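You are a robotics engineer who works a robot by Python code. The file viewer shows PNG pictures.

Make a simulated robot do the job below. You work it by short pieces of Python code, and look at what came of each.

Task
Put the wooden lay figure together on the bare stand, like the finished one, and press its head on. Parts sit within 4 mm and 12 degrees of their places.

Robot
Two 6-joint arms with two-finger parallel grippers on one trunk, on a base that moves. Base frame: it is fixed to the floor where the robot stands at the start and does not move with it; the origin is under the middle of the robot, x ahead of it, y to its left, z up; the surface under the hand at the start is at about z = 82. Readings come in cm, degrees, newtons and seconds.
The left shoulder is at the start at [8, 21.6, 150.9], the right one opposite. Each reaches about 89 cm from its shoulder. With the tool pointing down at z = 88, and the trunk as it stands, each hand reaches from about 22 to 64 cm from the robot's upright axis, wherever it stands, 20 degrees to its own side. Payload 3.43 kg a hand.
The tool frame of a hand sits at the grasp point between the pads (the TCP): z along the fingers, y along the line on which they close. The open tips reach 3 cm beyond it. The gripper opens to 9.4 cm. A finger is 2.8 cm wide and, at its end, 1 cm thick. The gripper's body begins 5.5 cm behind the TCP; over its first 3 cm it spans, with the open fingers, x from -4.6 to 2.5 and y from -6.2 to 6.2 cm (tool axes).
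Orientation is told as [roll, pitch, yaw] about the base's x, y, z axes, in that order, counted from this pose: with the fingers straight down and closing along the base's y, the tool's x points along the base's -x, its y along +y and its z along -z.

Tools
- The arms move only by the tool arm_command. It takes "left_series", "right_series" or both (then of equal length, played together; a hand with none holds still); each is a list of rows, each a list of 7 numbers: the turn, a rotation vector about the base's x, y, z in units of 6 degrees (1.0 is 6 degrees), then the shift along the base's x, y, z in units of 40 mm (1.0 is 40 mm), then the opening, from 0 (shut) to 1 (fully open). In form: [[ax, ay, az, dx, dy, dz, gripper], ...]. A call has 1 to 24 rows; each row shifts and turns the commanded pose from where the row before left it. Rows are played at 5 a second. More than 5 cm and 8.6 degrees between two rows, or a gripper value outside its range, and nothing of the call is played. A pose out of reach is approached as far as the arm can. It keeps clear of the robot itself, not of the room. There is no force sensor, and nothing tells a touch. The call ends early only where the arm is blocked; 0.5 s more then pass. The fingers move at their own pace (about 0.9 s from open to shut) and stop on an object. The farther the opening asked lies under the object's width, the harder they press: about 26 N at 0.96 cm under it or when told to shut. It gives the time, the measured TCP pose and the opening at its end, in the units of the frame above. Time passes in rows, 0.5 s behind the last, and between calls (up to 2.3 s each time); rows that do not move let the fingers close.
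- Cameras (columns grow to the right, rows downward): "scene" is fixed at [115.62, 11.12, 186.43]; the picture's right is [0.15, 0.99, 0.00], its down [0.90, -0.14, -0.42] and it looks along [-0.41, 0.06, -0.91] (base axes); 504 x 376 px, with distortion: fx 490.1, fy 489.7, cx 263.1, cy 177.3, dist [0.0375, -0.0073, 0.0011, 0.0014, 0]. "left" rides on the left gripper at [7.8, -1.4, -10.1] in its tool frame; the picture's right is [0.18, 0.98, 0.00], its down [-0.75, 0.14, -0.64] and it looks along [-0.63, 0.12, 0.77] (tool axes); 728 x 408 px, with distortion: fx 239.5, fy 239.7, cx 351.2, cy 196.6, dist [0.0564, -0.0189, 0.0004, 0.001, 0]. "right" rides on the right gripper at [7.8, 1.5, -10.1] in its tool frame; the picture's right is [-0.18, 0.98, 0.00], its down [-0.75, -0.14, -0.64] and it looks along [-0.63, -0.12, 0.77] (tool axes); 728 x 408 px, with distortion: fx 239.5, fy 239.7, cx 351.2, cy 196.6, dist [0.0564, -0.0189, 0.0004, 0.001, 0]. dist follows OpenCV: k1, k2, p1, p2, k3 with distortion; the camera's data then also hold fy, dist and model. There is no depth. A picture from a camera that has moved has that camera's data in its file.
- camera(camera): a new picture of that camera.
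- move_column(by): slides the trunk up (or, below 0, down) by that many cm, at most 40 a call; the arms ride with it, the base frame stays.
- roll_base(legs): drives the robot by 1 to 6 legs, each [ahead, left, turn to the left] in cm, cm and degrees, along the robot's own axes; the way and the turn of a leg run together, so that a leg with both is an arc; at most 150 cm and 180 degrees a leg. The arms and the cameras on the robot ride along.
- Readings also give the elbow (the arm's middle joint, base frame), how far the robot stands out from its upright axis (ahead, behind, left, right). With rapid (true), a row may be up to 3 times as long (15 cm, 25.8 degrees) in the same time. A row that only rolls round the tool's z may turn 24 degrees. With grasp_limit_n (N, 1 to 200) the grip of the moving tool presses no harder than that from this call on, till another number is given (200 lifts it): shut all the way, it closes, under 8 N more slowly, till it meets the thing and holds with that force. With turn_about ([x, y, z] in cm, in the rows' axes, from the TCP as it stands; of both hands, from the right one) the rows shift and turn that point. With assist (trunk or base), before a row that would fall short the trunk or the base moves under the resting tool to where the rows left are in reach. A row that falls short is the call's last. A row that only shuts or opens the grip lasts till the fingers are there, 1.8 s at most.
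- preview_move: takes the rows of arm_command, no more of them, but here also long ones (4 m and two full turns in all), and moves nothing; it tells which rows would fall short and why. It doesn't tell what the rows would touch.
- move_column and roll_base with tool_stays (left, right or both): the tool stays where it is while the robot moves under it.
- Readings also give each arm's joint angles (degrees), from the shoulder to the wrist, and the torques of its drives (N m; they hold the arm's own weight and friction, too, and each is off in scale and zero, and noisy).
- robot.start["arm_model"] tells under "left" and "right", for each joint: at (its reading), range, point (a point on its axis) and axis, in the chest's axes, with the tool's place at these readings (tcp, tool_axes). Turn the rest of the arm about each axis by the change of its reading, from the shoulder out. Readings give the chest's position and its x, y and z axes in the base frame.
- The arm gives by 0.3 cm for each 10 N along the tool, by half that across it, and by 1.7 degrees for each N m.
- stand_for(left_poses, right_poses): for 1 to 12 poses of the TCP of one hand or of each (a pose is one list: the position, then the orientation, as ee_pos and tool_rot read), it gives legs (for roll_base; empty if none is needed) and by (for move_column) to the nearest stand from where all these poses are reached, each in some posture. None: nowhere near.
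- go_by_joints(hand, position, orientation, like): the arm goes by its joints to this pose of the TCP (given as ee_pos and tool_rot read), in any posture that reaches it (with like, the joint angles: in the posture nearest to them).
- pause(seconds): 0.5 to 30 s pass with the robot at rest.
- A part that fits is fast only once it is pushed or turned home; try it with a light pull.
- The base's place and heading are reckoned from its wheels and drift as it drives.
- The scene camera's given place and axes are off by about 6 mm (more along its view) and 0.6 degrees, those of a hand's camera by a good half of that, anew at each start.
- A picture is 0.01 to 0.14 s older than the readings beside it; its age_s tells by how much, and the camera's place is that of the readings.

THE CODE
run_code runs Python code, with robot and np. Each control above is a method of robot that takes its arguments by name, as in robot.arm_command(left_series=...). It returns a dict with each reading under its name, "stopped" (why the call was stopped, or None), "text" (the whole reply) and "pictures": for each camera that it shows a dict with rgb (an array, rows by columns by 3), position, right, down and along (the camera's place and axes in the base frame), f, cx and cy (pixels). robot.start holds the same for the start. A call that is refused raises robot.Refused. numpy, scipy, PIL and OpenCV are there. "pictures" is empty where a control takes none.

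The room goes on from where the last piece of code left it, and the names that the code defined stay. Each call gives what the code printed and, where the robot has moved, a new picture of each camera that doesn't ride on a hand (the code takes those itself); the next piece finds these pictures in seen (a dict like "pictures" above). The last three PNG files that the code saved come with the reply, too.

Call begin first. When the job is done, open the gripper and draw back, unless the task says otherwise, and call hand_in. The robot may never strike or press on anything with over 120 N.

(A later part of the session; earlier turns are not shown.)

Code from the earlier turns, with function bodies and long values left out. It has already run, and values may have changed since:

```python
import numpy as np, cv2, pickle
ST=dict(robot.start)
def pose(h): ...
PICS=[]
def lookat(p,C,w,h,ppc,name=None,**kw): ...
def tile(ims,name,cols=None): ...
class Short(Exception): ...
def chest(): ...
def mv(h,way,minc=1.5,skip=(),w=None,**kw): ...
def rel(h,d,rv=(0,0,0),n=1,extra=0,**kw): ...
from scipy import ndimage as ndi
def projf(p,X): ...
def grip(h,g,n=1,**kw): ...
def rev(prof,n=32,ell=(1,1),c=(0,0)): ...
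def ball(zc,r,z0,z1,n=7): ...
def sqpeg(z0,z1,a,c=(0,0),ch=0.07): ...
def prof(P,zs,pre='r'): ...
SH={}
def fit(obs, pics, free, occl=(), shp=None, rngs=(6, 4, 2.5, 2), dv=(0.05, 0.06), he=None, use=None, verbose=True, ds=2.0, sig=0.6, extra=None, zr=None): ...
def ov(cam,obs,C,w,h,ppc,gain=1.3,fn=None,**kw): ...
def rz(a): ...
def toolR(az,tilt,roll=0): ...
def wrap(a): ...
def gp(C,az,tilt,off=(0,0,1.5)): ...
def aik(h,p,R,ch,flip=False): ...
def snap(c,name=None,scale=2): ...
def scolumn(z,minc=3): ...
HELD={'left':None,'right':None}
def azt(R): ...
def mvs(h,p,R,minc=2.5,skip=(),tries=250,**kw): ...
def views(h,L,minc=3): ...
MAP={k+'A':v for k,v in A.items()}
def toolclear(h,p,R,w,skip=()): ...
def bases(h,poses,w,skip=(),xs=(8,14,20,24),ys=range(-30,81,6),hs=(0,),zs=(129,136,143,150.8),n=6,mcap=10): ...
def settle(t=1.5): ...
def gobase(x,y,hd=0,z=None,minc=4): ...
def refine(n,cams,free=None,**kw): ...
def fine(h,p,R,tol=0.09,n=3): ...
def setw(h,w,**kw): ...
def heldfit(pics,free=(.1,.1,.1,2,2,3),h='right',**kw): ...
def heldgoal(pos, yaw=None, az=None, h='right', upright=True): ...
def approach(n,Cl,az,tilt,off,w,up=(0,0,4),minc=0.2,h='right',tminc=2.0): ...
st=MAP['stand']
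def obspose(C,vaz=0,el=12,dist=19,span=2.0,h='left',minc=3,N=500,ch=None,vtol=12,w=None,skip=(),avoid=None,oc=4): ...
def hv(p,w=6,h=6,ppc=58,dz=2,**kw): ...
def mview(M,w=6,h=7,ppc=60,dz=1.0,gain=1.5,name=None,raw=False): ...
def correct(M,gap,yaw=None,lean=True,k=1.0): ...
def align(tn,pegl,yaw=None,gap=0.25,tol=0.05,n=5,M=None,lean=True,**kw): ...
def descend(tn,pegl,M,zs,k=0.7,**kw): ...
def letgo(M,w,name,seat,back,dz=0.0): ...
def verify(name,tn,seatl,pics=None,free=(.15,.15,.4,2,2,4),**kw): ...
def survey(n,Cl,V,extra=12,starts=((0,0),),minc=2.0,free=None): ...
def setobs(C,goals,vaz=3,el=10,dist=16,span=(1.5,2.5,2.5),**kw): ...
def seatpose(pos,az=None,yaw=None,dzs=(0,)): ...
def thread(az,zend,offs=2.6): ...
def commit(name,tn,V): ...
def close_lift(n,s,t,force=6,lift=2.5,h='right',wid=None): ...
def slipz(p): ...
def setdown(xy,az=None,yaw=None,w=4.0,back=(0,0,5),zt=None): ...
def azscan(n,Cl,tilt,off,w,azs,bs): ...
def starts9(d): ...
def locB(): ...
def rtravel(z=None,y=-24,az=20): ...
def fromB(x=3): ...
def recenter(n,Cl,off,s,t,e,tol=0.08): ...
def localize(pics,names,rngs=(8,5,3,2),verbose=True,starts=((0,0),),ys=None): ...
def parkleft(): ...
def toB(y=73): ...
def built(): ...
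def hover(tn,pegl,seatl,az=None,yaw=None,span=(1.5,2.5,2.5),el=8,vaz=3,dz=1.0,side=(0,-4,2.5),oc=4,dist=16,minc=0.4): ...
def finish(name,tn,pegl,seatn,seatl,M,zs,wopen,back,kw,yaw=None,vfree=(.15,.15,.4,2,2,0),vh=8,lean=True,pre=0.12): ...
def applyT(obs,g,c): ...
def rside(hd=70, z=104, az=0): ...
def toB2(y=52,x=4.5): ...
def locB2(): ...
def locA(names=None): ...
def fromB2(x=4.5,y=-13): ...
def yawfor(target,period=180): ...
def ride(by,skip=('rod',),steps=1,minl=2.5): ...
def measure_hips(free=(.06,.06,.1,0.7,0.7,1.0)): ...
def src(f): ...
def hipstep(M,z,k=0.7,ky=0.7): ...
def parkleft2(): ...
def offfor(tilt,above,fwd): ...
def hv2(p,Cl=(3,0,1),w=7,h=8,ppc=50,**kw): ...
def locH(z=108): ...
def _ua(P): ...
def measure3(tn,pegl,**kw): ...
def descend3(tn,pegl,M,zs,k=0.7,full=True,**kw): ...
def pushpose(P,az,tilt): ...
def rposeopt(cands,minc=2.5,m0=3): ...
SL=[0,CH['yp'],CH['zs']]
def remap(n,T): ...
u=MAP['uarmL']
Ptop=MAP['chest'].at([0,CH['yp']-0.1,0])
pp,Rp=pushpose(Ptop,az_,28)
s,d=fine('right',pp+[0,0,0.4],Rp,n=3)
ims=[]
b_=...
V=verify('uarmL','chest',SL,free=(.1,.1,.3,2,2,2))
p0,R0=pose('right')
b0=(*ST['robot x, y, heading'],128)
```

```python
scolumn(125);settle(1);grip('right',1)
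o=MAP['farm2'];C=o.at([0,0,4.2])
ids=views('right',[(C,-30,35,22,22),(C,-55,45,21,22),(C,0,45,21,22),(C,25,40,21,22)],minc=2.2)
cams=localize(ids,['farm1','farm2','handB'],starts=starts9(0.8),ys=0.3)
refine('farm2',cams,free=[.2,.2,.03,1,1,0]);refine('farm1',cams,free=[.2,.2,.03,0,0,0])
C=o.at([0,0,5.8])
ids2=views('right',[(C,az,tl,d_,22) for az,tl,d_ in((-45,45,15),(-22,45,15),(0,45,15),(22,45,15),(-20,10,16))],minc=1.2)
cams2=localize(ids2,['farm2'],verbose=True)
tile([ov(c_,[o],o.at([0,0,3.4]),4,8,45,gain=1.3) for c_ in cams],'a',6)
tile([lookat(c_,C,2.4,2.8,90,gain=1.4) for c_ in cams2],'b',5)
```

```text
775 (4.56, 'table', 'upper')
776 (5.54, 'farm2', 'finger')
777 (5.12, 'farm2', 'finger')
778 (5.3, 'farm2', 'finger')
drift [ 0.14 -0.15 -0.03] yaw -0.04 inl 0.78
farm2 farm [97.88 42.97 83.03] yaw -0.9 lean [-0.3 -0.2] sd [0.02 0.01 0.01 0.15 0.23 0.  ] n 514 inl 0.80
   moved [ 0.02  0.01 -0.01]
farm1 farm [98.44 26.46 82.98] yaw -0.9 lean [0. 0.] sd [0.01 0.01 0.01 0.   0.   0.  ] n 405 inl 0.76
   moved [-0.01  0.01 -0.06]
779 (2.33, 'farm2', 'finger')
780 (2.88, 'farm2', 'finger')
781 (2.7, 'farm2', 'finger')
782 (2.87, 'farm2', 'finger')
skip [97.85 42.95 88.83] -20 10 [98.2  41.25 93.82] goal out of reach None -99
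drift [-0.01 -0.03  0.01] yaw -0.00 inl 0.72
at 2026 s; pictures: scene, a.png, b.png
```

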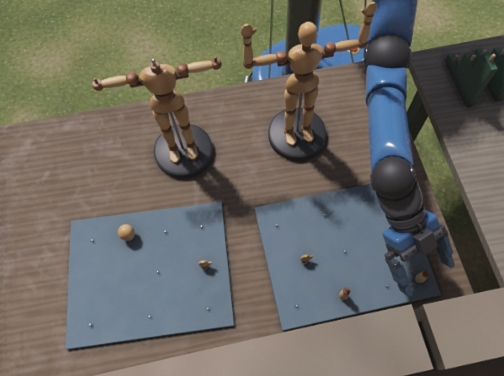

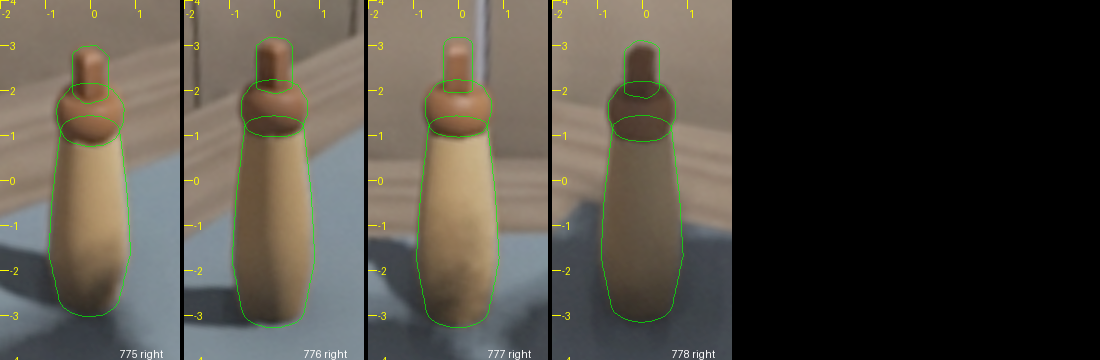

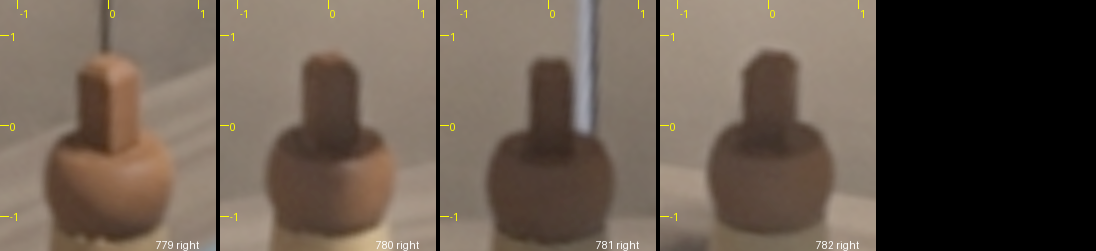

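```python
FA=dict(SH['farm'][0]);FA.update(a=0.24,T=6.5,zb=5.1,rb=0.72)
def _fa(P): return [(rev(prof(P,[0,1.4,3.0,P['hb']])),'L'),(rev(ball(P['zb'],P['rb'],P['hb'],P['H'],7)),'D'),(sqpeg(P['H'],P['T'],P['a'],ch=0.04),'D')]
SH['farm']=(FA,_fa)
allc=list(cams)+list(cams2)
for k in range(2):
    info=fit({'o':o},allc,{'o':[.05,.05,.01,.3,.3,6]},shp={'farm':['r0','r1','r2','r3','hb','H','T','a','zb','rb']},rngs=(3,2,1.5),ds=1.0,dv=(0.03,0.03),sig=0.8)
FA=SH['farm'][0]
tile([ov(c_,[o],C,2.4,2.8,90,gain=1.4) for c_ in info['cams']],'b',4)
def pegwidth(c_,o,z0=5.8,z1=6.25):
    X=o.at([0,0,(z0+z1)/2]);d=X-c_['position'];d[2]=0;d/=np.linalg.norm(d);r_=np.array([d[1],-d[0],0])
    ts=np.arange(-0.7,0.7,0.01);P=np.array([[o.at([0,0,z])+t*r_ for t in ts] for z in np.linspace(z0,z1,8)])
    uv=projf(c_,P.reshape(-1,3)).reshape(8,-1,2).astype(np.float32);v=cv2.remap(c_['rgb'].astype(np.float32),uv[...,0],uv[...,1],cv2.INTER_CUBIC).mean(0)
    q=np.log((v[:,0]+3)/(v[:,2]+3));g=ndi.gaussian_filter1d(np.log(v[:,2]+3),2,order=1)
    L=ts[(ts<-0.12)&(ts>-0.5)][np.argmin(g[(ts<-0.12)&(ts>-0.5)])];Rr=ts[(ts>0.12)&(ts<0.5)][np.argmax(g[(ts>0.12)&(ts<0.5)])]
    return round(np.degrees(np.arctan2(d[1],d[0])),1),round(Rr-L,2),round((Rr+L)/2,2)
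print([pegwidth(c_,o) for c_ in info['cams']])
```

```text
o farm [97.89 42.95 83.03] yaw 2.1 lean [-0.2 -0.2] sd [0.02 0.01 0.01 0.08 0.13 1.7 ] n 1734 inl 0.93
farm {'r0': 0.74, 'r1': 0.97, 'r2': 0.84, 'r3': 0.64, 'hb': 4.62, 'b0': 0.61, 'b1': 0.71, 'b2': 0.52, 'H': 5.55, 'T': 6.54, 'a': 0.25, 'zb': 5.09, 'rb': 0.74}
o farm [97.89 42.95 83.04] yaw 2.4 lean [-0.1 -0.2] sd [0.02 0.01 0.01 0.08 0.13 1.7 ] n 1732 inl 0.93
farm {'r0': 0.75, 'r1': 0.97, 'r2': 0.84, 'r3': 0.64, 'hb': 4.61, 'b0': 0.61, 'b1': 0.71, 'b2': 0.52, 'H': 5.55, 'T': 6.53, 'a': 0.25, 'zb': 5.09, 'rb': 0.74}
[(np.float64(-30.5), np.float64(0.61), np.float64(-0.0)), (np.float64(-54.5), np.float64(0.44), np.float64(-0.1)), (np.float64(-0.4), np.float64(0.52), np.float64(-0.01)), (np.float64(24.3), np.float64(0.57), np.float64(-0.0)), (np.float64(-45.8), np.float64(0.64), np.float64(0.0)), (np.float64(-21.3), np.float64(0.6), np.float64(0.0)), (np.float64(-0.8), np.float64(0.45), np.float64(0.01)), (np.float64(21.5), np.float64(0.58), np.float64(0.0))]
at 2026 s; pictures: b.png
```

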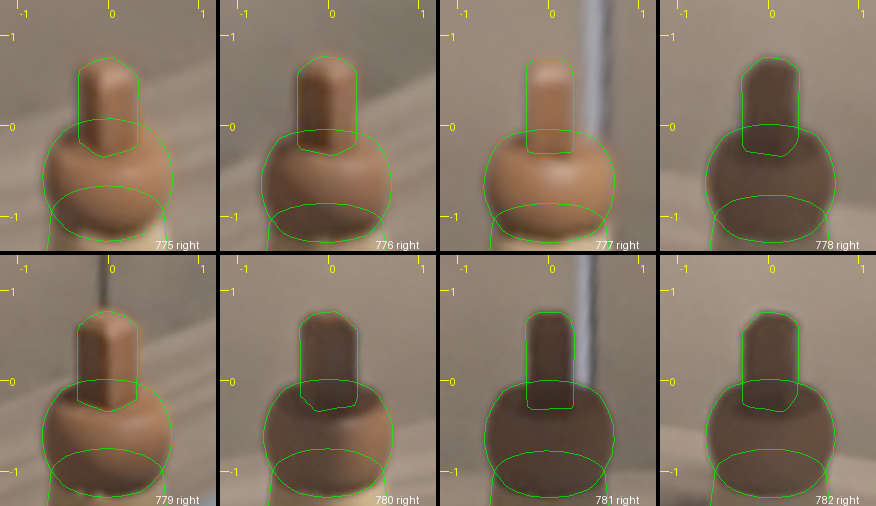

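```python
o.R=rz(1.0)
uL=MAP['uarmL'];UA=SH['uarm'][0];EP=[UA['L'],0,UA['T']];ES=[UA['L'],0,UA['H']]
for tl in (25,30,35):
    off=offfor(tl,1.75,0.0+ (0.55 if tl<30 else 0.4));print(tl,off)
    g=gp(uL.at(ES)+[0,0,2.1],uL.yaw,tl,off);g2=(g[0]+[0,0,3.5],g[1])
    print('  place',toolclear('right',*g,3.4)[:4])
    print('    ',bases('right',[g,g2],3.4,xs=(-10,-6,-2,2),ys=range(-20,10,4),zs=(146,150.8),n=3,mcap=15))
    g=gp(o.at([0,0,2.1]),1,tl,off);print('  pick',aik('right',*g,chest())[1],aik('right',g[0]+[0,0,5],g[1],chest())[1],toolclear('right',*g,3.4,skip=('farm2',))[:2])
```

```text
25 (np.float64(0.16194875908361833), 0, np.float64(1.6464014166432475))
  place [(1.13, 'uarmL', 'finger'), (2.88, 'fig', 'finger'), (4.91, 'rod', 'cam'), (5.17, 'chest', 'finger')]
     [(27.1, 18, (13.86, 'rod', 'fore'), (-6, -8, 0, 150.8)), (27.1, 18, (13.7, 'rod', 'fore'), (-6, -12, 0, 146)), (27.1, 17, (14.04, 'rod', 'fore'), (-10, 0, 0, 150.8))]
  pick 19.440402658297764 26.44881647417734 [(0.41, 'trayB', 'finger'), (1.41, 'table', 'finger')]
30 (np.float64(0.1785898384862245), 0, np.float64(1.6844555433772321))
  place [(1.11, 'uarmL', 'finger'), (2.87, 'fig', 'finger'), (4.1, 'rod', 'cam'), (5.12, 'chest', 'finger')]
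     [(27.1, 20, (13.08, 'rod', 'fore'), (-6, -8, 0, 150.8)), (27.1, 20, (12.89, 'rod', 'fore'), (-6, -12, 0, 146)), (27.1, 18, (13.25, 'rod', 'fore'), (-10, 0, 0, 150.8))]
  pick 26.623805137422345 27.524946410734685 [(0.42, 'trayB', 'finger'), (1.42, 'table', 'finger')]
35 (np.float64(0.06858041867007258), 0, np.float64(1.7959144970346828))
  place [(1.12, 'uarmL', 'finger'), (3.02, 'fig', 'finger'), (3.56, 'rod', 'cam'), (4.25, 'neck', 'cam')]
     [(27.1, 21, (12.36, 'rod', 'fore'), (-6, -8, 0, 150.8)), (27.1, 21, (12.14, 'rod', 'fore'), (-6, -12, 0, 146)), (27.1, 19, (12.58, 'rod', 'fore'), (-6, -12, 0, 150.8))]
  pick 27.211906359853884 27.211428933142216 [(0.43, 'trayB', 'finger'), (1.43, 'table', 'finger')]
at 2026 s; pictures: none, as the robot has not moved
```

```python
Cl=[0,0,2.1];tl=30;off=offfor(tl,1.75,0.4)
p_,R_=gp(o.at(Cl),1,tl,off);print(mvs('right',p_+[-3,0,8],R_,minc=1.5));setw('right',3.5)
s,t,e=approach('farm2',Cl,1,tl,off,3.5,up=(-3,0,4),minc=0.2)
s,t,e=recenter('farm2',Cl,off,s,t,e,tol=0.05)
print(t,azt(s['tR']),toolclear('right',*pose('right'),3.5)[:3])
tile([ov(s,[t],t.at([0,0,3]),8,9,55)],'a',1)
```

```text
(3.47, 'farm2', 'finger')
at grasp [(0.42, 'trayB', 'finger'), (0.79, 'farm2', 'finger'), (1.42, 'table', 'finger')]
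pre (1.43, 'farm2', 'finger')
down [(0.41, 'trayB', 'finger'), (0.77, 'farm2', 'finger'), (1.41, 'table', 'finger')]
pose err [ 0.04 -0.01 -0.05] part in tool - wanted [ 0.02 -0.03  0.09] inl 0.98
farm [97.88 42.94 83.01] yaw 1.0 lean [0. 0.] (np.float64(1.1112783453721398), np.float64(30.065709240920114)) [(0.44, 'trayB', 'finger'), (0.78, 'farm2', 'finger'), (1.44, 'table', 'finger')]
at 2033 s; pictures: scene, a.png
```

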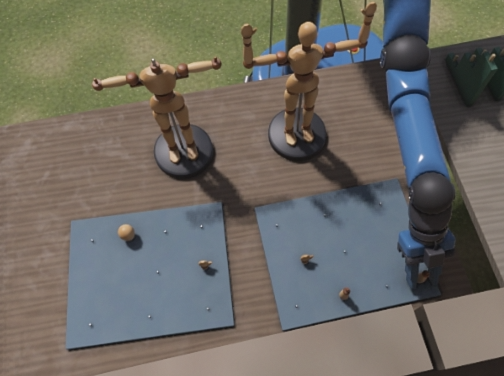

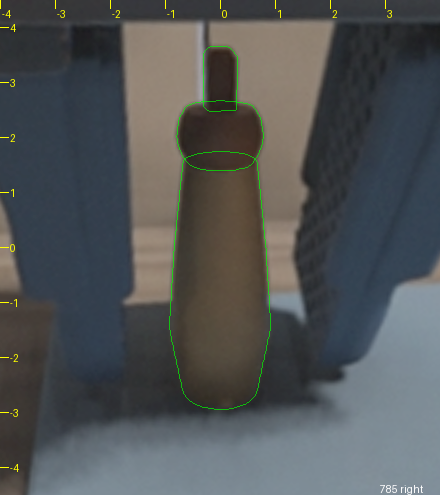

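```python
s1,s2=close_lift('farm2',s,t,wid=1.35,lift=3)
rel('right',[-2,0,6],n=6,extra=1);s3=snap('right')
H0=HELD['right'].copy();H0.name='farm2'
heldfit([s2,s3],dv=(0,0),free=(.08,.08,.08,1.5,1.5,0));HELD['right']=H0
tile([hv(p,5,8,55,dz=3.2) for p in (s1,s2,s3)],'a',3)
```

```text
width 1.85 1.87
held farm [98.03 42.8  86.11] yaw 1.0 lean [ 0.3 -0.3] shift [0.08 0.01 0.  ] sd [0.02 0.01 0.02 0.21 1.34 0.  ] inl 0.87
at 2038 s; pictures: scene, a.png
```

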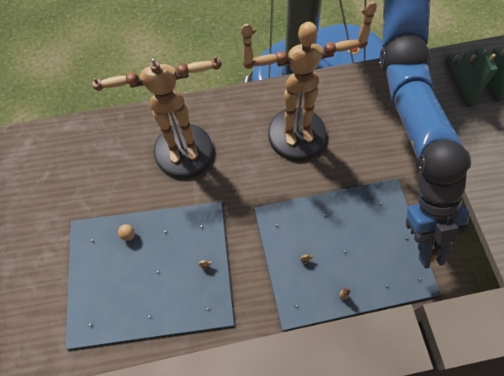

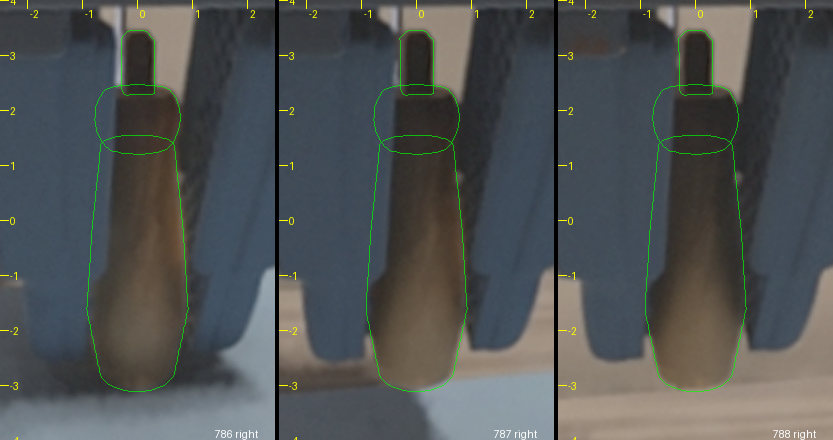

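```python
def fromB3(x,y,zloc=104):
    tl=azt(pose('right')[1])[1];yb=ST['robot x, y, heading'][1]
    print(mvs('right',[82,yb-4,99],toolR(-25,tl),minc=2.5))
    scolumn(140);rside();gobase(-24,yb,70);c_=chest()[0];gobase(c_[0],c_[1],0);rtravel();gobase(-24,y,0,150.8);gobase(x,y);return locH(zloc)
cams=fromB3(-6,-9)
uL=MAP['uarmL'];pk=uL.at(EP);print(st,uL)
G=[heldgoal(pk+d_,yaw=uL.yaw,upright=True) for d_ in ([0,-1.5,3],[0,0,1],[0,0,-1.2])];print([round(aik('right',*g,chest())[1]) for g in G],[toolclear('right',*g,3.4)[:2] for g in G])
tile([ov(c_,[MAP[n] for n in built()],st.at([0,0,16]),24,36,13) for c_ in cams]+[hv(cams[0],5,8,55,dz=3.2)],'a',3)
```

```text
(7.67, 'table', 'upper')
{'left': (55.71, 'table', 'upper'), 'right': (8.68, 'fig', 'body')}
base [-22.51, 52.17, 70.4] [-22.68, 51.91, 140.07]
{'left': (49.34, 'table', 'upper'), 'right': (13.02, 'green', 'body')}
base [-22.88, 51.85, 0.6] [-22.82, 51.88, 140.13]
{'left': (53.26, 'green', 'upper'), 'right': (30.28, 'fig', 'finger')}
base [-23.76, -7.0, 0.3] [-24.05, -7.17, 150.62]
{'left': (41.55, 'table', 'upper'), 'right': (22.69, 'uarmR', 'finger')}
base [-5.96, -9.28, -0.5] [-6.32, -9.15, 150.52]
drift [ 0.97  1.49 -0.03] yaw 0.95 inl 0.83
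stand [59.14 -1.2  84.2 ] yaw 3.2 lean [0. 0.] uarm [ 58.85   3.56 111.99] yaw 93.1 lean [0.7 1. ]
[22, 17, 13] [[(4.11, 'uarmL', 'finger'), (4.59, 'fig', 'finger')], [(2.22, 'uarmL', 'finger'), (3.08, 'fig', 'finger')], [(1.17, 'uarmL', 'finger'), (2.88, 'fig', 'finger')]]
at 2075 s; pictures: scene, a.png
```

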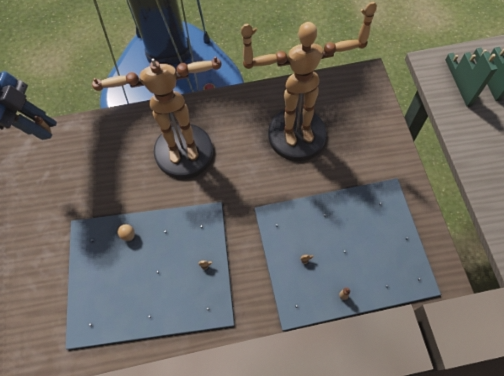

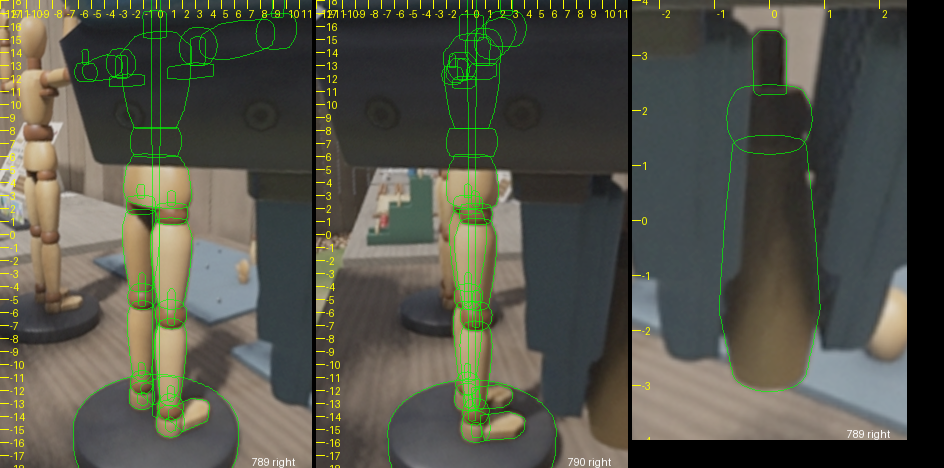

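```python
def overfig(G0,z=126,minc=3.0):
    S=MAP['stand'].pos;R_=G0[1]
    print(rposeopt([([S[0]+dx,S[1]-18,z_],R_) for z_ in (z,z-1.5,z-3) for dx in (0,2,4)],minc=minc))
    print(mv('right',[(np.r_[G0[0][:2]+[0,-1.5],max(z-1,G0[0][2])],R_),G0],minc=2.2,step=1.8))
overfig(G[0])
cand={}
for vaz in (0,-35):
    try:
        r_=obspose(pk+[0,-1,2.0],vaz=vaz,el=2,dist=17,span=(1.5,3.5,4.8),avoid=G,oc=3.5,vtol=8);cand[vaz]=r_;print(vaz,r_[0],azt(r_[1]),r_[2])
    except Short as e: print(vaz,e)
OBS=[cand[0][:2],cand[-35][:2]]
print(mvs('left',*OBS[0],minc=2.5))
a=snap('right');b_=snap('left')
T=uL.copy();info=fit({'t':T},[a,b_],{'t':[.2,.2,.08,.5,.5,1]},occl=[HELD['right'],MAP['neck'],MAP['chest']],rngs=(6,4,2.5,2),ds=1.5,sig=0.8)
print(T.pos-uL.pos,T.yaw-uL.yaw)
tile([ov(c_,[T,HELD['right']],pk+[0,-1,3],12,13,38,gain=1.4) for c_ in info['cams']],'a',2)
```

```text
(6.59, 'uarmR', 'finger')
(3.17, 'uarmL', 'held')
0 [ 50.51  12.36 120.6 ] (np.float64(11.45420522861851), np.float64(61.30493520806517)) (1, 5, 20.2, 8)
-35 [ 48.21   9.26 121.06] (np.float64(-77.94540651296808), np.float64(67.80062232291107)) (-40, 3, 18.8, 8)
(4.2, 'other', 'finger')
t uarm [ 58.9    3.42 112.  ] yaw 93.2 lean [0.8 0.9] sd [0.04 0.04 0.04 0.17 0.42 0.17] n 449 inl 0.71
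[ 0.06 -0.14  0.01] 0.08421525717267286
at 2090 s; pictures: scene, a.png
```

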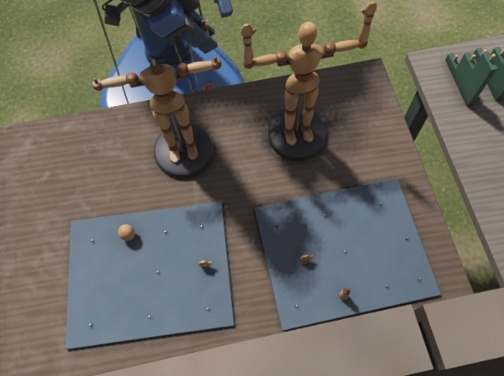

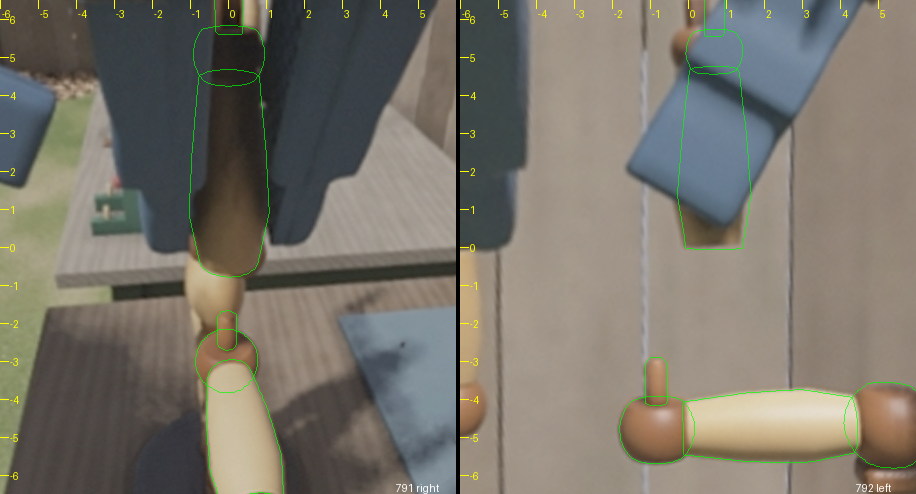

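```python
remap('uarmL',T)
heldfit([a,b_],free=(.08,.2,.1,3,1,0),rngs=(8,5,3,2))
kw=dict(free=(.08,.1,.08,1.5,1.2,0),tfree=(.07,.07,.05,0.3,0.3,0.4),rngs=(4,2.5,1.5))
uL=MAP['uarmL'];g=heldgoal(uL.at(EP)+[0,0,0.9],yaw=uL.yaw,upright=True);print(mv('right',[g],minc=0.5,step=0.8))
M=measure3('uarmL',EP,**kw)
tile([ov(c_,M['obs'].values(),M['pk']+[0,0,2.8],7,11,48,gain=1.4) for c_ in M['cams']],'a',3)
```

```text
held farm [ 58.56   8.2  117.73] yaw 93.0 lean [0.1 4. ] shift [ 0.01  0.04 -0.02] sd [0.01 0.03 0.02 0.26 0.17 0.  ] inl 0.84
(0.9, 'uarmL', 'held')
off [-0.15 -0.12  0.92] lean [-0.2 -0.5] yaw 93.5 | in-hand shift [ 0.   -0.08  0.06] target moved [-0.07  0.02  0.03] inl 0.88 0.78 sd [0.03 0.03] [0.03 0.03]
at 2095 s; pictures: scene, a.png
```

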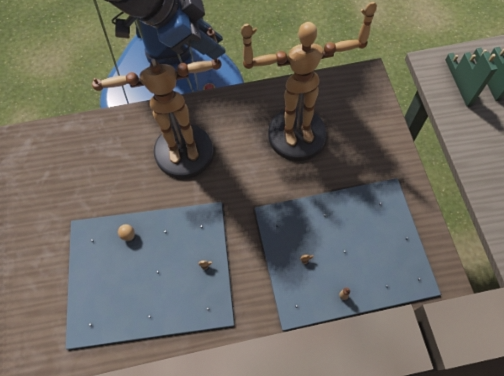

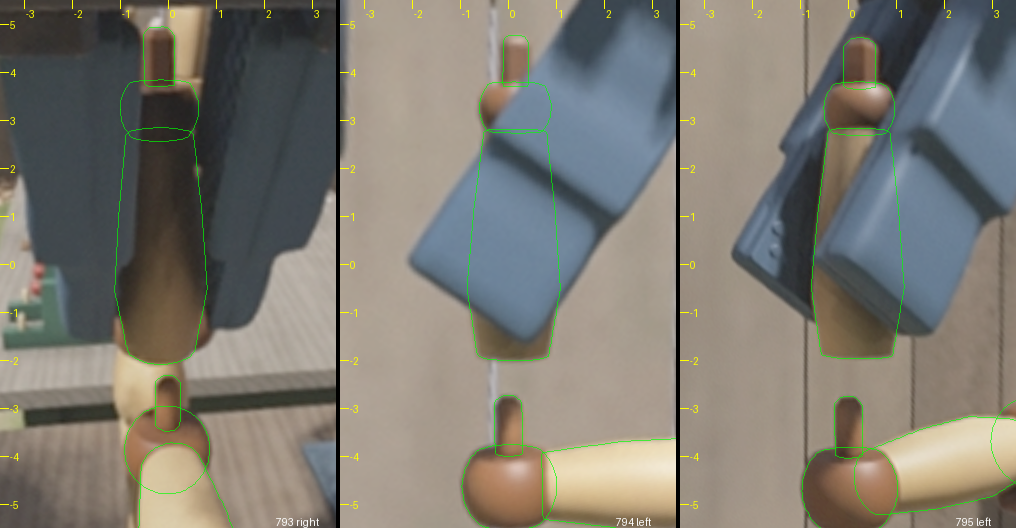

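```python
remap('uarmL',M['T'])
correct(M,0.28,yaw=MAP['uarmL'].yaw);M=measure3('uarmL',EP,**kw)
for k in range(2):
    if np.linalg.norm(M['off'][:2])>0.08: correct(M,0.22,k=0.8);M=measure3('uarmL',EP,**kw)
if np.linalg.norm(M['off'][:2])<0.11: M=descend3('uarmL',EP,M,[-0.1,-0.45,-0.8],**kw)
print(M['T'])
tile([ov(c_,M['obs'].values(),M['pk']+[0,0,2.0],7,10,48,gain=1.4) for c_ in M['cams']],'a',3)
```

```text
off [-0.1  -0.02  0.33] lean [0.1 0.3] yaw 93.0 | in-hand shift [-0.02 -0.06  0.02] target moved [ 0.03 -0.05 -0.01] inl 0.87 0.77 sd [0.03 0.03] [0.03 0.03]
off [-0.06  0.03  0.14] lean [0.1 0.4] yaw 93.0 | in-hand shift [ 0.01  0.06 -0.02] target moved [ 0.02 -0.02 -0.  ] inl 0.89 0.78 sd [0.03 0.03] [0.03 0.03]
off [ 0.03  0.01 -0.14] lean [-0.1  0.4] yaw 92.9 | in-hand shift [ 0.02 -0.01 -0.01] target moved [-0.05  0.04  0.02] inl 0.92 0.76 sd [0.03 0.03] [0.03 0.03]
off [ 0.01  0.07 -0.31] lean [0.  0.1] yaw 92.9 | in-hand shift [-0.03 -0.03  0.02] target moved [0.04 0.   0.02] inl 0.84 0.77 sd [0.03 0.03] [0.03 0.03]
off [ 0.04 -0.06 -0.78] lean [-0.   0.4] yaw 93.0 | in-hand shift [ 0.02 -0.01  0.01] target moved [ 0.04 -0.02  0.02] inl 0.91 0.74 sd [0.03 0.03] [0.03 0.03]
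uarm [ 58.88   3.43 112.01] yaw 92.8 lean [0.7 1. ]
at 2120 s; pictures: scene, a.png
```

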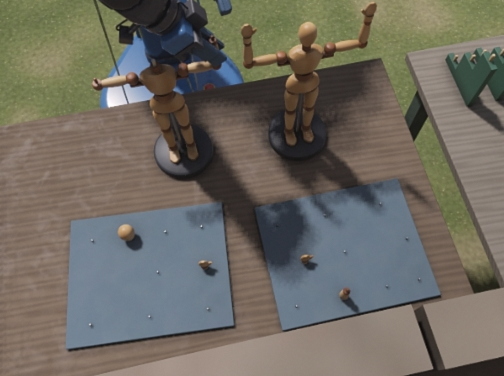

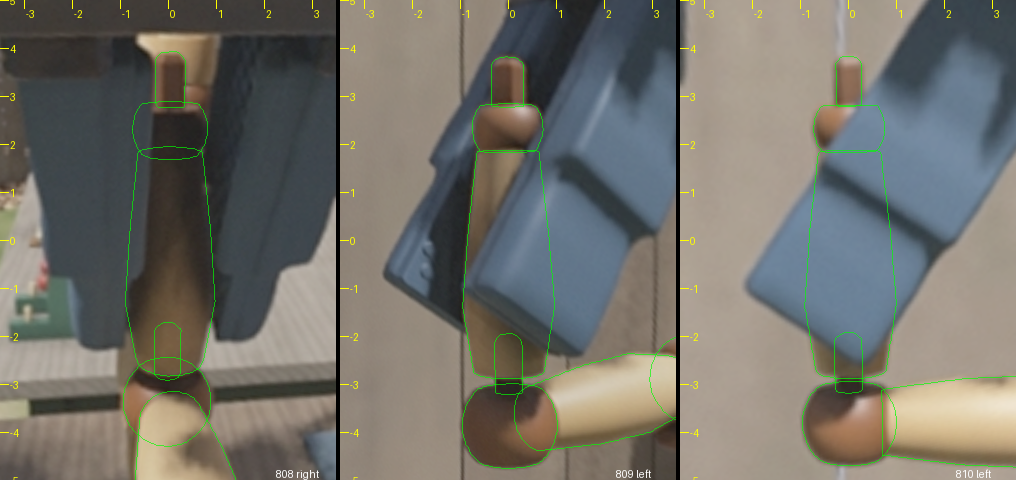

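```python
M=descend3('uarmL',EP,M,[-1.05],full=False,**kw)
remap('uarmL',M['T']);seat=MAP['uarmL'].at(ES);rest=M['off'][2]+UA['T']-UA['H'];print(rest)
letgo(M,3.6,'farmL',seat,[np.array([0.05,-1.2,2.0]),np.array([0.15,-2.5,2.0])],dz=-max(0,min(rest-0.08,0.2)));setw('right',6)
a=snap('right');b_=snap('left');mvs('left',*OBS[1],minc=2.3);c_=snap('left')
V=verify('farmL','uarmL',ES,pics=[a,b_,c_],free=(.1,.1,.3,2,2,0));print(V['T'])
tile([ov(c_,V['obs'].values(),V['pk']+[0,0,2.8],6,10,45,gain=1.4) for c_ in V['cams']],'a',3)
tile([ov(c_,[V['w']],V['w'].at([0,0,5.9]),2,2,130,gain=1.4) for c_ in V['cams']]+[lookat(c_,V['w'].at([0,0,5.9]),2,2,130,gain=1.4) for c_ in V['cams']],'b',3)
print([pegwidth(c_,V['w']) for c_ in V['cams']])
```

```text
off [-0.05 -0.06 -1.  ] lean [0.2 0.8] yaw 92.9 | in-hand shift [-0.02  0.01 -0.02] target moved [ 0.04 -0.02  0.02] inl 0.85 0.76 sd [0.03 0.04] [0.03 0.03]
0.18983983300393414
seat error [-0.   -0.01 -0.01] lean [-0.5  1.3] yaw 92.9 inl 0.86 0.76 z 113.59
uarm [ 58.86   3.41 112.  ] yaw 92.8 lean [0.7 1. ]
[(np.float64(87.3), np.float64(0.61), np.float64(0.03)), (np.float64(5.2), np.float64(0.58), np.float64(0.02)), (np.float64(-38.5), np.float64(0.78), np.float64(0.06))]
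at 2130 s; pictures: scene, a.png, b.png
```

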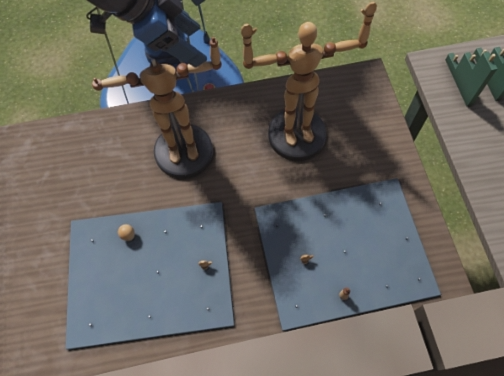

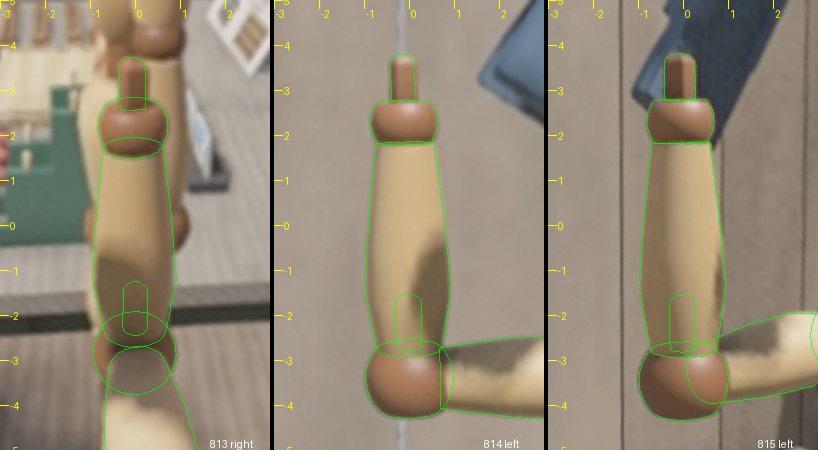

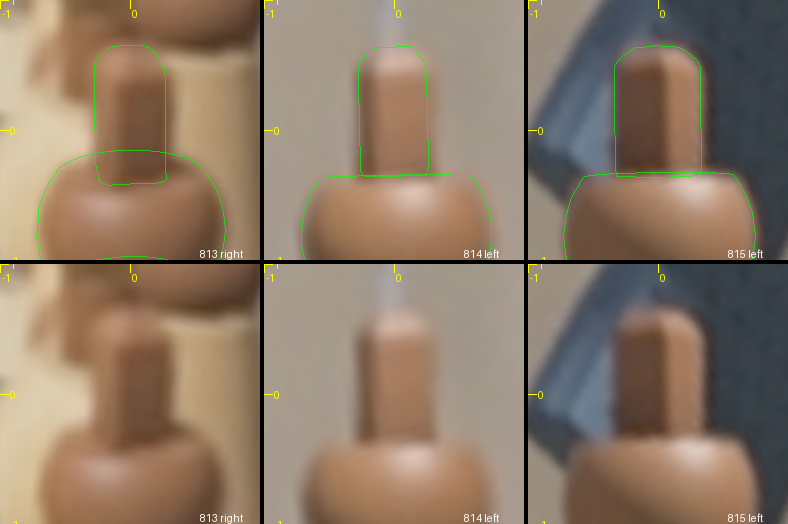

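```python
commit('farmL','uarmL',V);f_=MAP['farmL'];f_.R=f_.R@rz(14);print(f_)
p0,R0=pose('right');print(p0,azt(R0))
print(mvs('right',p0+[0,-2,4],R0,minc=2))
print(parkleft2())
print(mvs('right',[57,-24,123],toolR(80,40),minc=3))
print(rtravel(z=112,y=-30))
cams=toB2()
print(mvs('right',[80,46,111],toolR(-30,42),minc=4));scolumn(124);settle(1)
b0=(*ST['robot x, y, heading'],124);o=MAP['handB'];print(o,SH['hand'][0])
for tl in (30,45): azscan('handB',[0,0,2.2],tl,offfor(tl,1.75,0.4 if tl<40 else 0),3.4,(o.yaw-90,),[b0,(*b0[:3],119),(*b0[:3],129),(8,52,70,124),(8,56,70,124)])
```

```text
farm [ 58.59   9.66 113.58] yaw 106.9 lean [-0.5  1.3]
[ 58.78   5.26 121.09] (np.float64(92.93485472611762), np.float64(33.400612515371954))
(3.93, 'farmL', 'finger')
(6.61, 'other', 'finger')
(4.98, 'rod', 'finger')
(11.93, 'uarmR', 'finger')
{'left': (40.94, 'table', 'upper'), 'right': (26.75, 'table', 'finger')}
base [-23.89, -9.84, 0.3] [-23.49, -9.98, 150.59]
{'left': (54.11, 'green', 'upper'), 'right': (28.96, 'table', 'finger')}
base [-23.86, 52.45, 0.1] [-23.85, 52.14, 150.6]
{'left': (49.89, 'table', 'upper'), 'right': (11.64, 'green', 'finger')}
base [-24.0, 52.5, 69.7] [-23.85, 52.28, 139.94]
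{'left': (72.27, 'table', 'upper'), 'right': (11.54, 'green', 'body')}
base [-13.19, 51.48, 70.0] [-13.35, 51.71, 140.07]
drift [-0.41 -1.95 -0.04] yaw -0.50 inl 0.79
{'left': (55.26, 'table', 'upper'), 'right': (9.05, 'fig', 'body')}
base [4.65, 52.23, 70.5] [4.41, 52.2, 139.97]
(8.84, 'green', 'upper')
Traceback (most recent call last):
  File "code218", line 8, in <module>
    print(mvs('right',[80,46,111],toolR(-30,42),minc=4));scolumn(124);settle(1)
                                                         ~~~~~~~^^^^^
  File "code29", line 22, in scolumn
    if min(v[0] for v in r.values())<minc: raise Short('column clearance %s'%r)
                                           ^^^^^^^^^^^^^^^^^^^^^^^^^^^^^^^^^^^^
Short: column clearance {'left': (51.6, 'table', 'upper'), 'right': (2.94, 'table', 'upper')}
at 2184 s; pictures: scene
```

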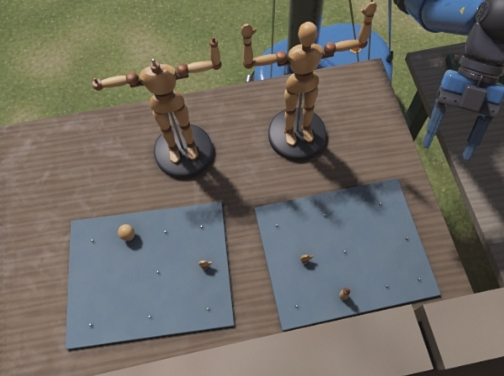

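```python
scolumn(126);settle(1)
b0=(*ST['robot x, y, heading'],126);o=MAP['handB'];print(o,SH['hand'][0])
for tl in (30,45): azscan('handB',[0,0,2.2],tl,offfor(tl,1.75,0.4 if tl<40 else 0),3.4,(o.yaw-90,),[b0,(*b0[:3],119),(*b0[:3],122),(8,52,70,124),(8,56,70,124),(8,54,70,127)])
fL=MAP['farmL'];FA=SH['farm'][0];WP=[0,0,FA['T']];WSe=[0,0,FA['H']]
for tl in (30,45):
  for az in (92.5,107):
    g=gp(fL.at(WSe)+[0,0,2.2],az,tl,offfor(tl,1.75,0.4 if tl<40 else 0));g2=(g[0]+[0,0,3.5],g[1])
    print(tl,az,'place',toolclear('right',*g,3.4)[:4])
    print('    ',bases('right',[g,g2],3.4,xs=(-10,-6,-2,2),ys=range(-20,10,4),zs=(150.8,),n=3,mcap=15))
```

```text
hand [90.16 19.62 83.04] yaw 5.1 lean [0. 0.] {'c0': np.float64(0.6990321205613437), 'c1': np.float64(0.7939165404728012), 'hc': np.float64(1.2926008689293014), 'r0': np.float64(0.7462844854026989), 'r1': np.float64(1.0432500314953084), 'r2': np.float64(0.9686534870872789), 'r3': np.float64(0.42261212810199067), 'H': np.float64(3.9161782956350626), 'e': np.float64(0.51730384026592), 'ty': np.float64(1.6135361573251206), 'tz': np.float64(2.5130077003434326)}
-84.89945097365411 [(0.53, 'trayB', 'finger'), (2.96, 'farm1', 'body')] ['-', (9, (3.36, 'fig')), (3, (0.88, 'fig')), (17, (3.79, 'fig')), (13, (3.87, 'fig')), (12, (1.94, 'fig'))]
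-84.89945097365411 [(0.53, 'trayB', 'finger'), (2.63, 'farm1', 'body')] ['-', (16, (7.48, 'fig')), (10, (5.32, 'fig')), (21, (7.11, 'fig')), (17, (7.61, 'fig')), (16, (5.53, 'fig'))]
30 92.5 place [(1.32, 'farmL', 'finger'), (2.7, 'fig', 'finger'), (5.1, 'uarmL', 'finger'), (8.37, 'chest', 'finger')]
     [(27.1, 19, (18.22, 'rod', 'fore'), (-6, -12, 0, 150.8)), (27.1, 16, (18.37, 'rod', 'fore'), (-10, -4, 0, 150.8)), (27.0, 18, (17.76, 'rod', 'fore'), (-2, -16, 0, 150.8))]
30 107 place [(1.32, 'farmL', 'finger'), (2.18, 'fig', 'finger'), (5.09, 'uarmL', 'finger'), (8.05, 'chest', 'finger')]
     [(27.0, 17, (17.6, 'rod', 'fore'), (2, -20, 0, 150.8)), (26.5, 14, (18.08, 'rod', 'fore'), (-2, -16, 0, 150.8)), (24.8, 13, (17.91, 'rod', 'fore'), (-6, -8, 0, 150.8))]
45 92.5 place [(1.3, 'farmL', 'finger'), (2.71, 'fig', 'finger'), (5.1, 'uarmL', 'finger'), (6.32, 'rod', 'cam')]
     [(27.1, 24, (15.83, 'rod', 'fore'), (-6, -12, 0, 150.8)), (27.1, 21, (15.89, 'rod', 'fore'), (-10, -4, 0, 150.8)), (27.1, 20, (15.5, 'rod', 'fore'), (-6, -8, 0, 150.8))]
45 107 place [(1.3, 'farmL', 'finger'), (2.18, 'fig', 'finger'), (5.09, 'uarmL', 'finger'), (6.47, 'rod', 'cam')]
     [(27.1, 15, (15.66, 'rod', 'fore'), (-6, -8, 0, 150.8)), (27.0, 22, (15.46, 'rod', 'fore'), (2, -20, 0, 150.8)), (27.0, 17, (15.77, 'rod', 'fore'), (-2, -16, 0, 150.8))]
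at 2187 s; pictures: scene
```

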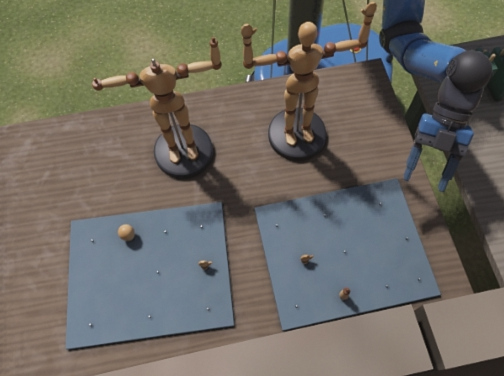

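```python
print(mvs('right',[88,32,99],toolR(-60,42),minc=3));scolumn(120.5);settle(1);grip('right',1)
C=o.at([0,0,2.0])
ids=views('right',[(C,-50,40,21,22),(C,-85,45,20,22),(C,-20,45,20,22),(C,-70,45,16.5,22)],minc=2.0)
cams=localize(ids,['handB','farm1'],starts=starts9(0.7),ys=0.3)
refine('handB',cams,free=[.2,.2,.03,1,1,4]);refine('farm1',cams,free=[.2,.2,.03,0,0,0])
tile([ov(c_,[o],C,5,5.5,55,gain=1.3) for c_ in cams]+[lookat(c_,C,5,5.5,55,gain=1.3) for c_ in cams],'a',len(cams))
```

```text
(5.49, 'table', 'upper')
818 (5.41, 'handB', 'finger')
819 (4.34, 'farm1', 'finger')
skip [90.16 19.62 85.04] -20 45 [84.2  20.21 91.22] goal clearance (-0.61, 'fig', 'fore')
820 (2.88, 'handB', 'finger')
drift [0.14 0.02 0.02] yaw 0.01 inl 0.82
handB hand [90.3  19.65 83.03] yaw 5.9 lean [-0.3 -0.4] sd [0.01 0.03 0.01 0.51 0.27 0.55] n 295 inl 0.78
   moved [ 0.01  0.   -0.01]
farm1 farm [99.03 25.98 83.01] yaw -0.7 lean [0. 0.] sd [0.01 0.   0.   0.   0.   0.  ] n 619 inl 0.84
   moved [-0.    0.    0.02]
at 2197 s; pictures: scene, a.png
```

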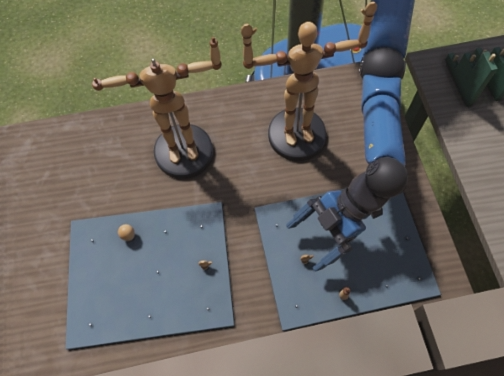

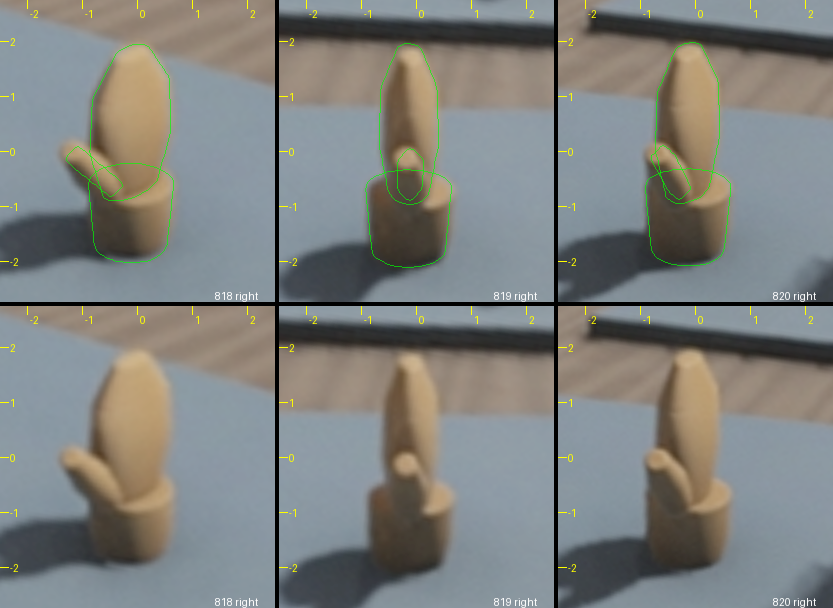

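```python
HP=dict(SH['hand'][0]);HP.update(t0=0.3,t1=0.21,y0=0.55,z0=1.5,ty=1.55,tz=2.5)
def _hand(P):
    a=np.array([0,P['y0'],P['z0']]);b=np.array([0,P['ty'],P['tz']]);d=(b-a)/np.linalg.norm(b-a);u=np.array([1.,0,0]);v=np.cross(d,u);an=np.arange(16)*np.pi/8
    ring=np.outer(np.cos(an),u)+np.outer(np.sin(an),v)
    th=np.vstack([a+ring*P['t0'],a+0.6*(b-a)+ring*P['t0']*0.97,b+ring*P['t1']])
    return [(rev([(0,P['c0']),(0.6,P['cm']),(P['hc'],P['c1'])]),'L'),(rev(prof(P,[P['hc'],2.2,3.2,P['H']]),ell=(P['e'],1)),'L'),(th,'L')]
HP['cm']=0.76;SH['hand']=(HP,_hand)
old=[PICS[k] for k in ids]
for k in range(2):
    info=fit({'o':o},cams,{'o':[.05,.05,.01,.3,.3,4]},shp={'hand':['c0','cm','c1','hc','r0','r1','r2','r3','H','e','t0','t1','ty','tz','z0']},rngs=(3,2,1.5),ds=1.0,dv=(0.02,0.02),sig=0.8)
HP=SH['hand'][0]
f1=MAP['farm1']
tile([ov(c_,[o],o.at([0,0,2]),5,5.5,55,gain=1.3) for c_ in info['cams']]+[lookat(c_,f1.at([0,0,5.9]),2.1,2,130,gain=1.4) for c_ in cams],'a',3)
print([pegwidth(c_,f1) for c_ in cams])
```

```text
o hand [90.3  19.66 83.03] yaw 2.0 lean [-0.4 -0.4] sd [0.02 0.03 0.01 0.27 0.2  0.81] n 461 inl 0.92
hand {'c0': 0.65, 'c1': 0.79, 'hc': 1.3, 'r0': 0.78, 'r1': 1.02, 'r2': 0.95, 'r3': 0.38, 'H': 3.91, 'e': 0.49, 'ty': 1.64, 'tz': 2.57, 't0': 0.32, 't1': 0.22, 'y0': 0.55, 'z0': 1.44, 'cm': 0.77}
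o hand [90.3  19.67 83.03] yaw 1.8 lean [-0.4 -0.3] sd [0.02 0.03 0.01 0.28 0.2  0.85] n 453 inl 0.92
hand {'c0': 0.65, 'c1': 0.79, 'hc': 1.3, 'r0': 0.78, 'r1': 1.01, 'r2': 0.95, 'r3': 0.38, 'H': 3.92, 'e': 0.49, 'ty': 1.64, 'tz': 2.58, 't0': 0.33, 't1': 0.21, 'y0': 0.55, 'z0': 1.41, 'cm': 0.77}
[(np.float64(-20.0), np.float64(0.59), np.float64(0.03)), (np.float64(-48.2), np.float64(0.66), np.float64(0.01)), (np.float64(-27.7), np.float64(0.66), np.float64(0.01))]
at 2197 s; pictures: a.png
```

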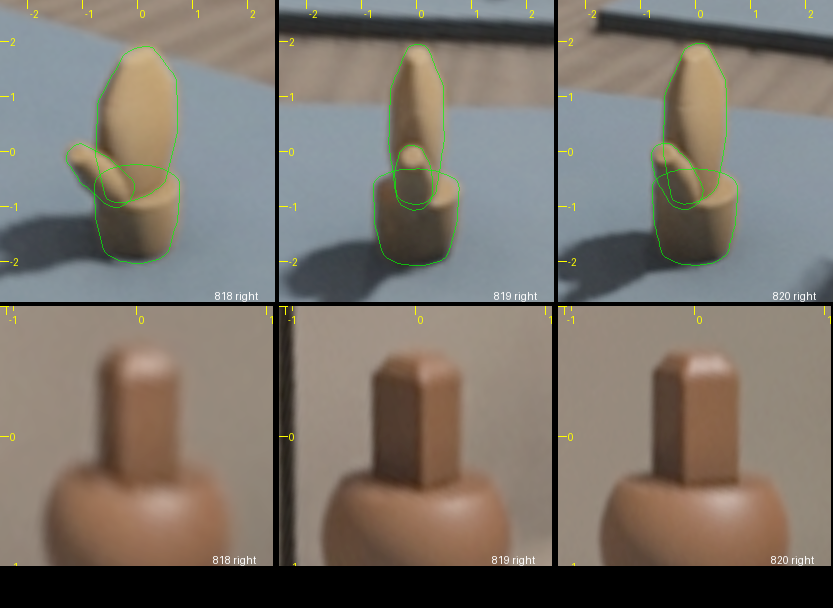

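```python
f1.R=rz(1.0);o.R=rz(o.yaw)
Cl=[0,0,2.7];tl=45;off=offfor(tl,1.25,0.0);print(off)
p_,R_=gp(o.at(Cl),o.yaw-90,tl,off);print(mvs('right',p_+[0,1.5,6],R_,minc=1.5));setw('right',3.0)
s,t,e=approach('handB',Cl,o.yaw-90,tl,off,3.0,up=(0,1.5,3.5),minc=0.2)
s,t,e=recenter('handB',Cl,off,s,t,e,tol=0.05)
print(t,azt(s['tR']),toolclear('right',*pose('right'),3.0)[:3])
tile([ov(s,[t],t.at([0,0,2]),7,6,70)],'a',1)
```

```text
(np.float64(0.5161165235168156), 0, np.float64(2.1161165235168156))
(3.48, 'handB', 'finger')
at grasp [(0.8, 'handB', 'finger'), (1.53, 'trayB', 'finger'), (2.49, 'farm1', 'body')]
pre (2.13, 'handB', 'finger')
down [(0.79, 'handB', 'finger'), (1.51, 'trayB', 'finger'), (2.48, 'farm1', 'body')]
pose err [-0.07 -0.02  0.09] part in tool - wanted [-0.1  -0.05 -0.05] inl 0.91
hand [90.31 19.64 83.05] yaw 1.8 lean [0. 0.] (np.float64(-88.4408516413099), np.float64(45.039986793589556)) [(0.75, 'handB', 'finger'), (1.51, 'trayB', 'finger'), (2.37, 'farm1', 'body')]
at 2204 s; pictures: scene, a.png
```

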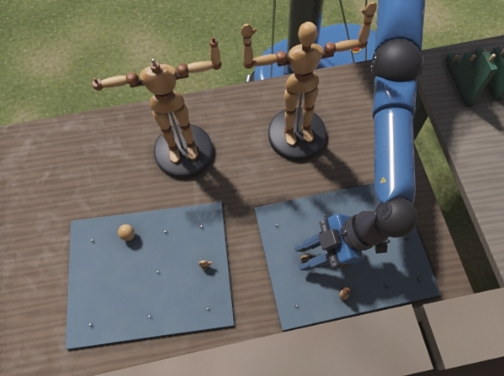

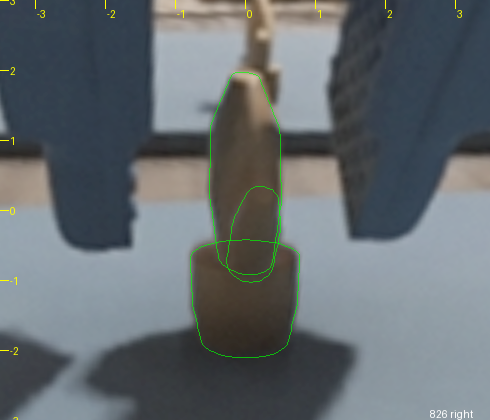

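```python
s1,s2=close_lift('handB',s,t,wid=0.45,lift=3)
rel('right',[0,1,6],n=6,extra=1);s3=snap('right')
H0=HELD['right'].copy();H0.name='handB'
heldfit([s2,s3],dv=(0,0),free=(.08,.08,.08,1.5,1.5,2));HELD['right']=H0
tile([hv(p,5,5.5,65,dz=2) for p in (s1,s2,s3)],'a',3)
```

```text
width 0.93 0.92
held hand [90.29 19.85 86.1 ] yaw 2.6 lean [-0.4 -0.1] shift [ 0.06  0.01 -0.02] sd [0.01 0.05 0.03 0.8  0.65 0.87] inl 0.91
at 2209 s; pictures: scene, a.png
```

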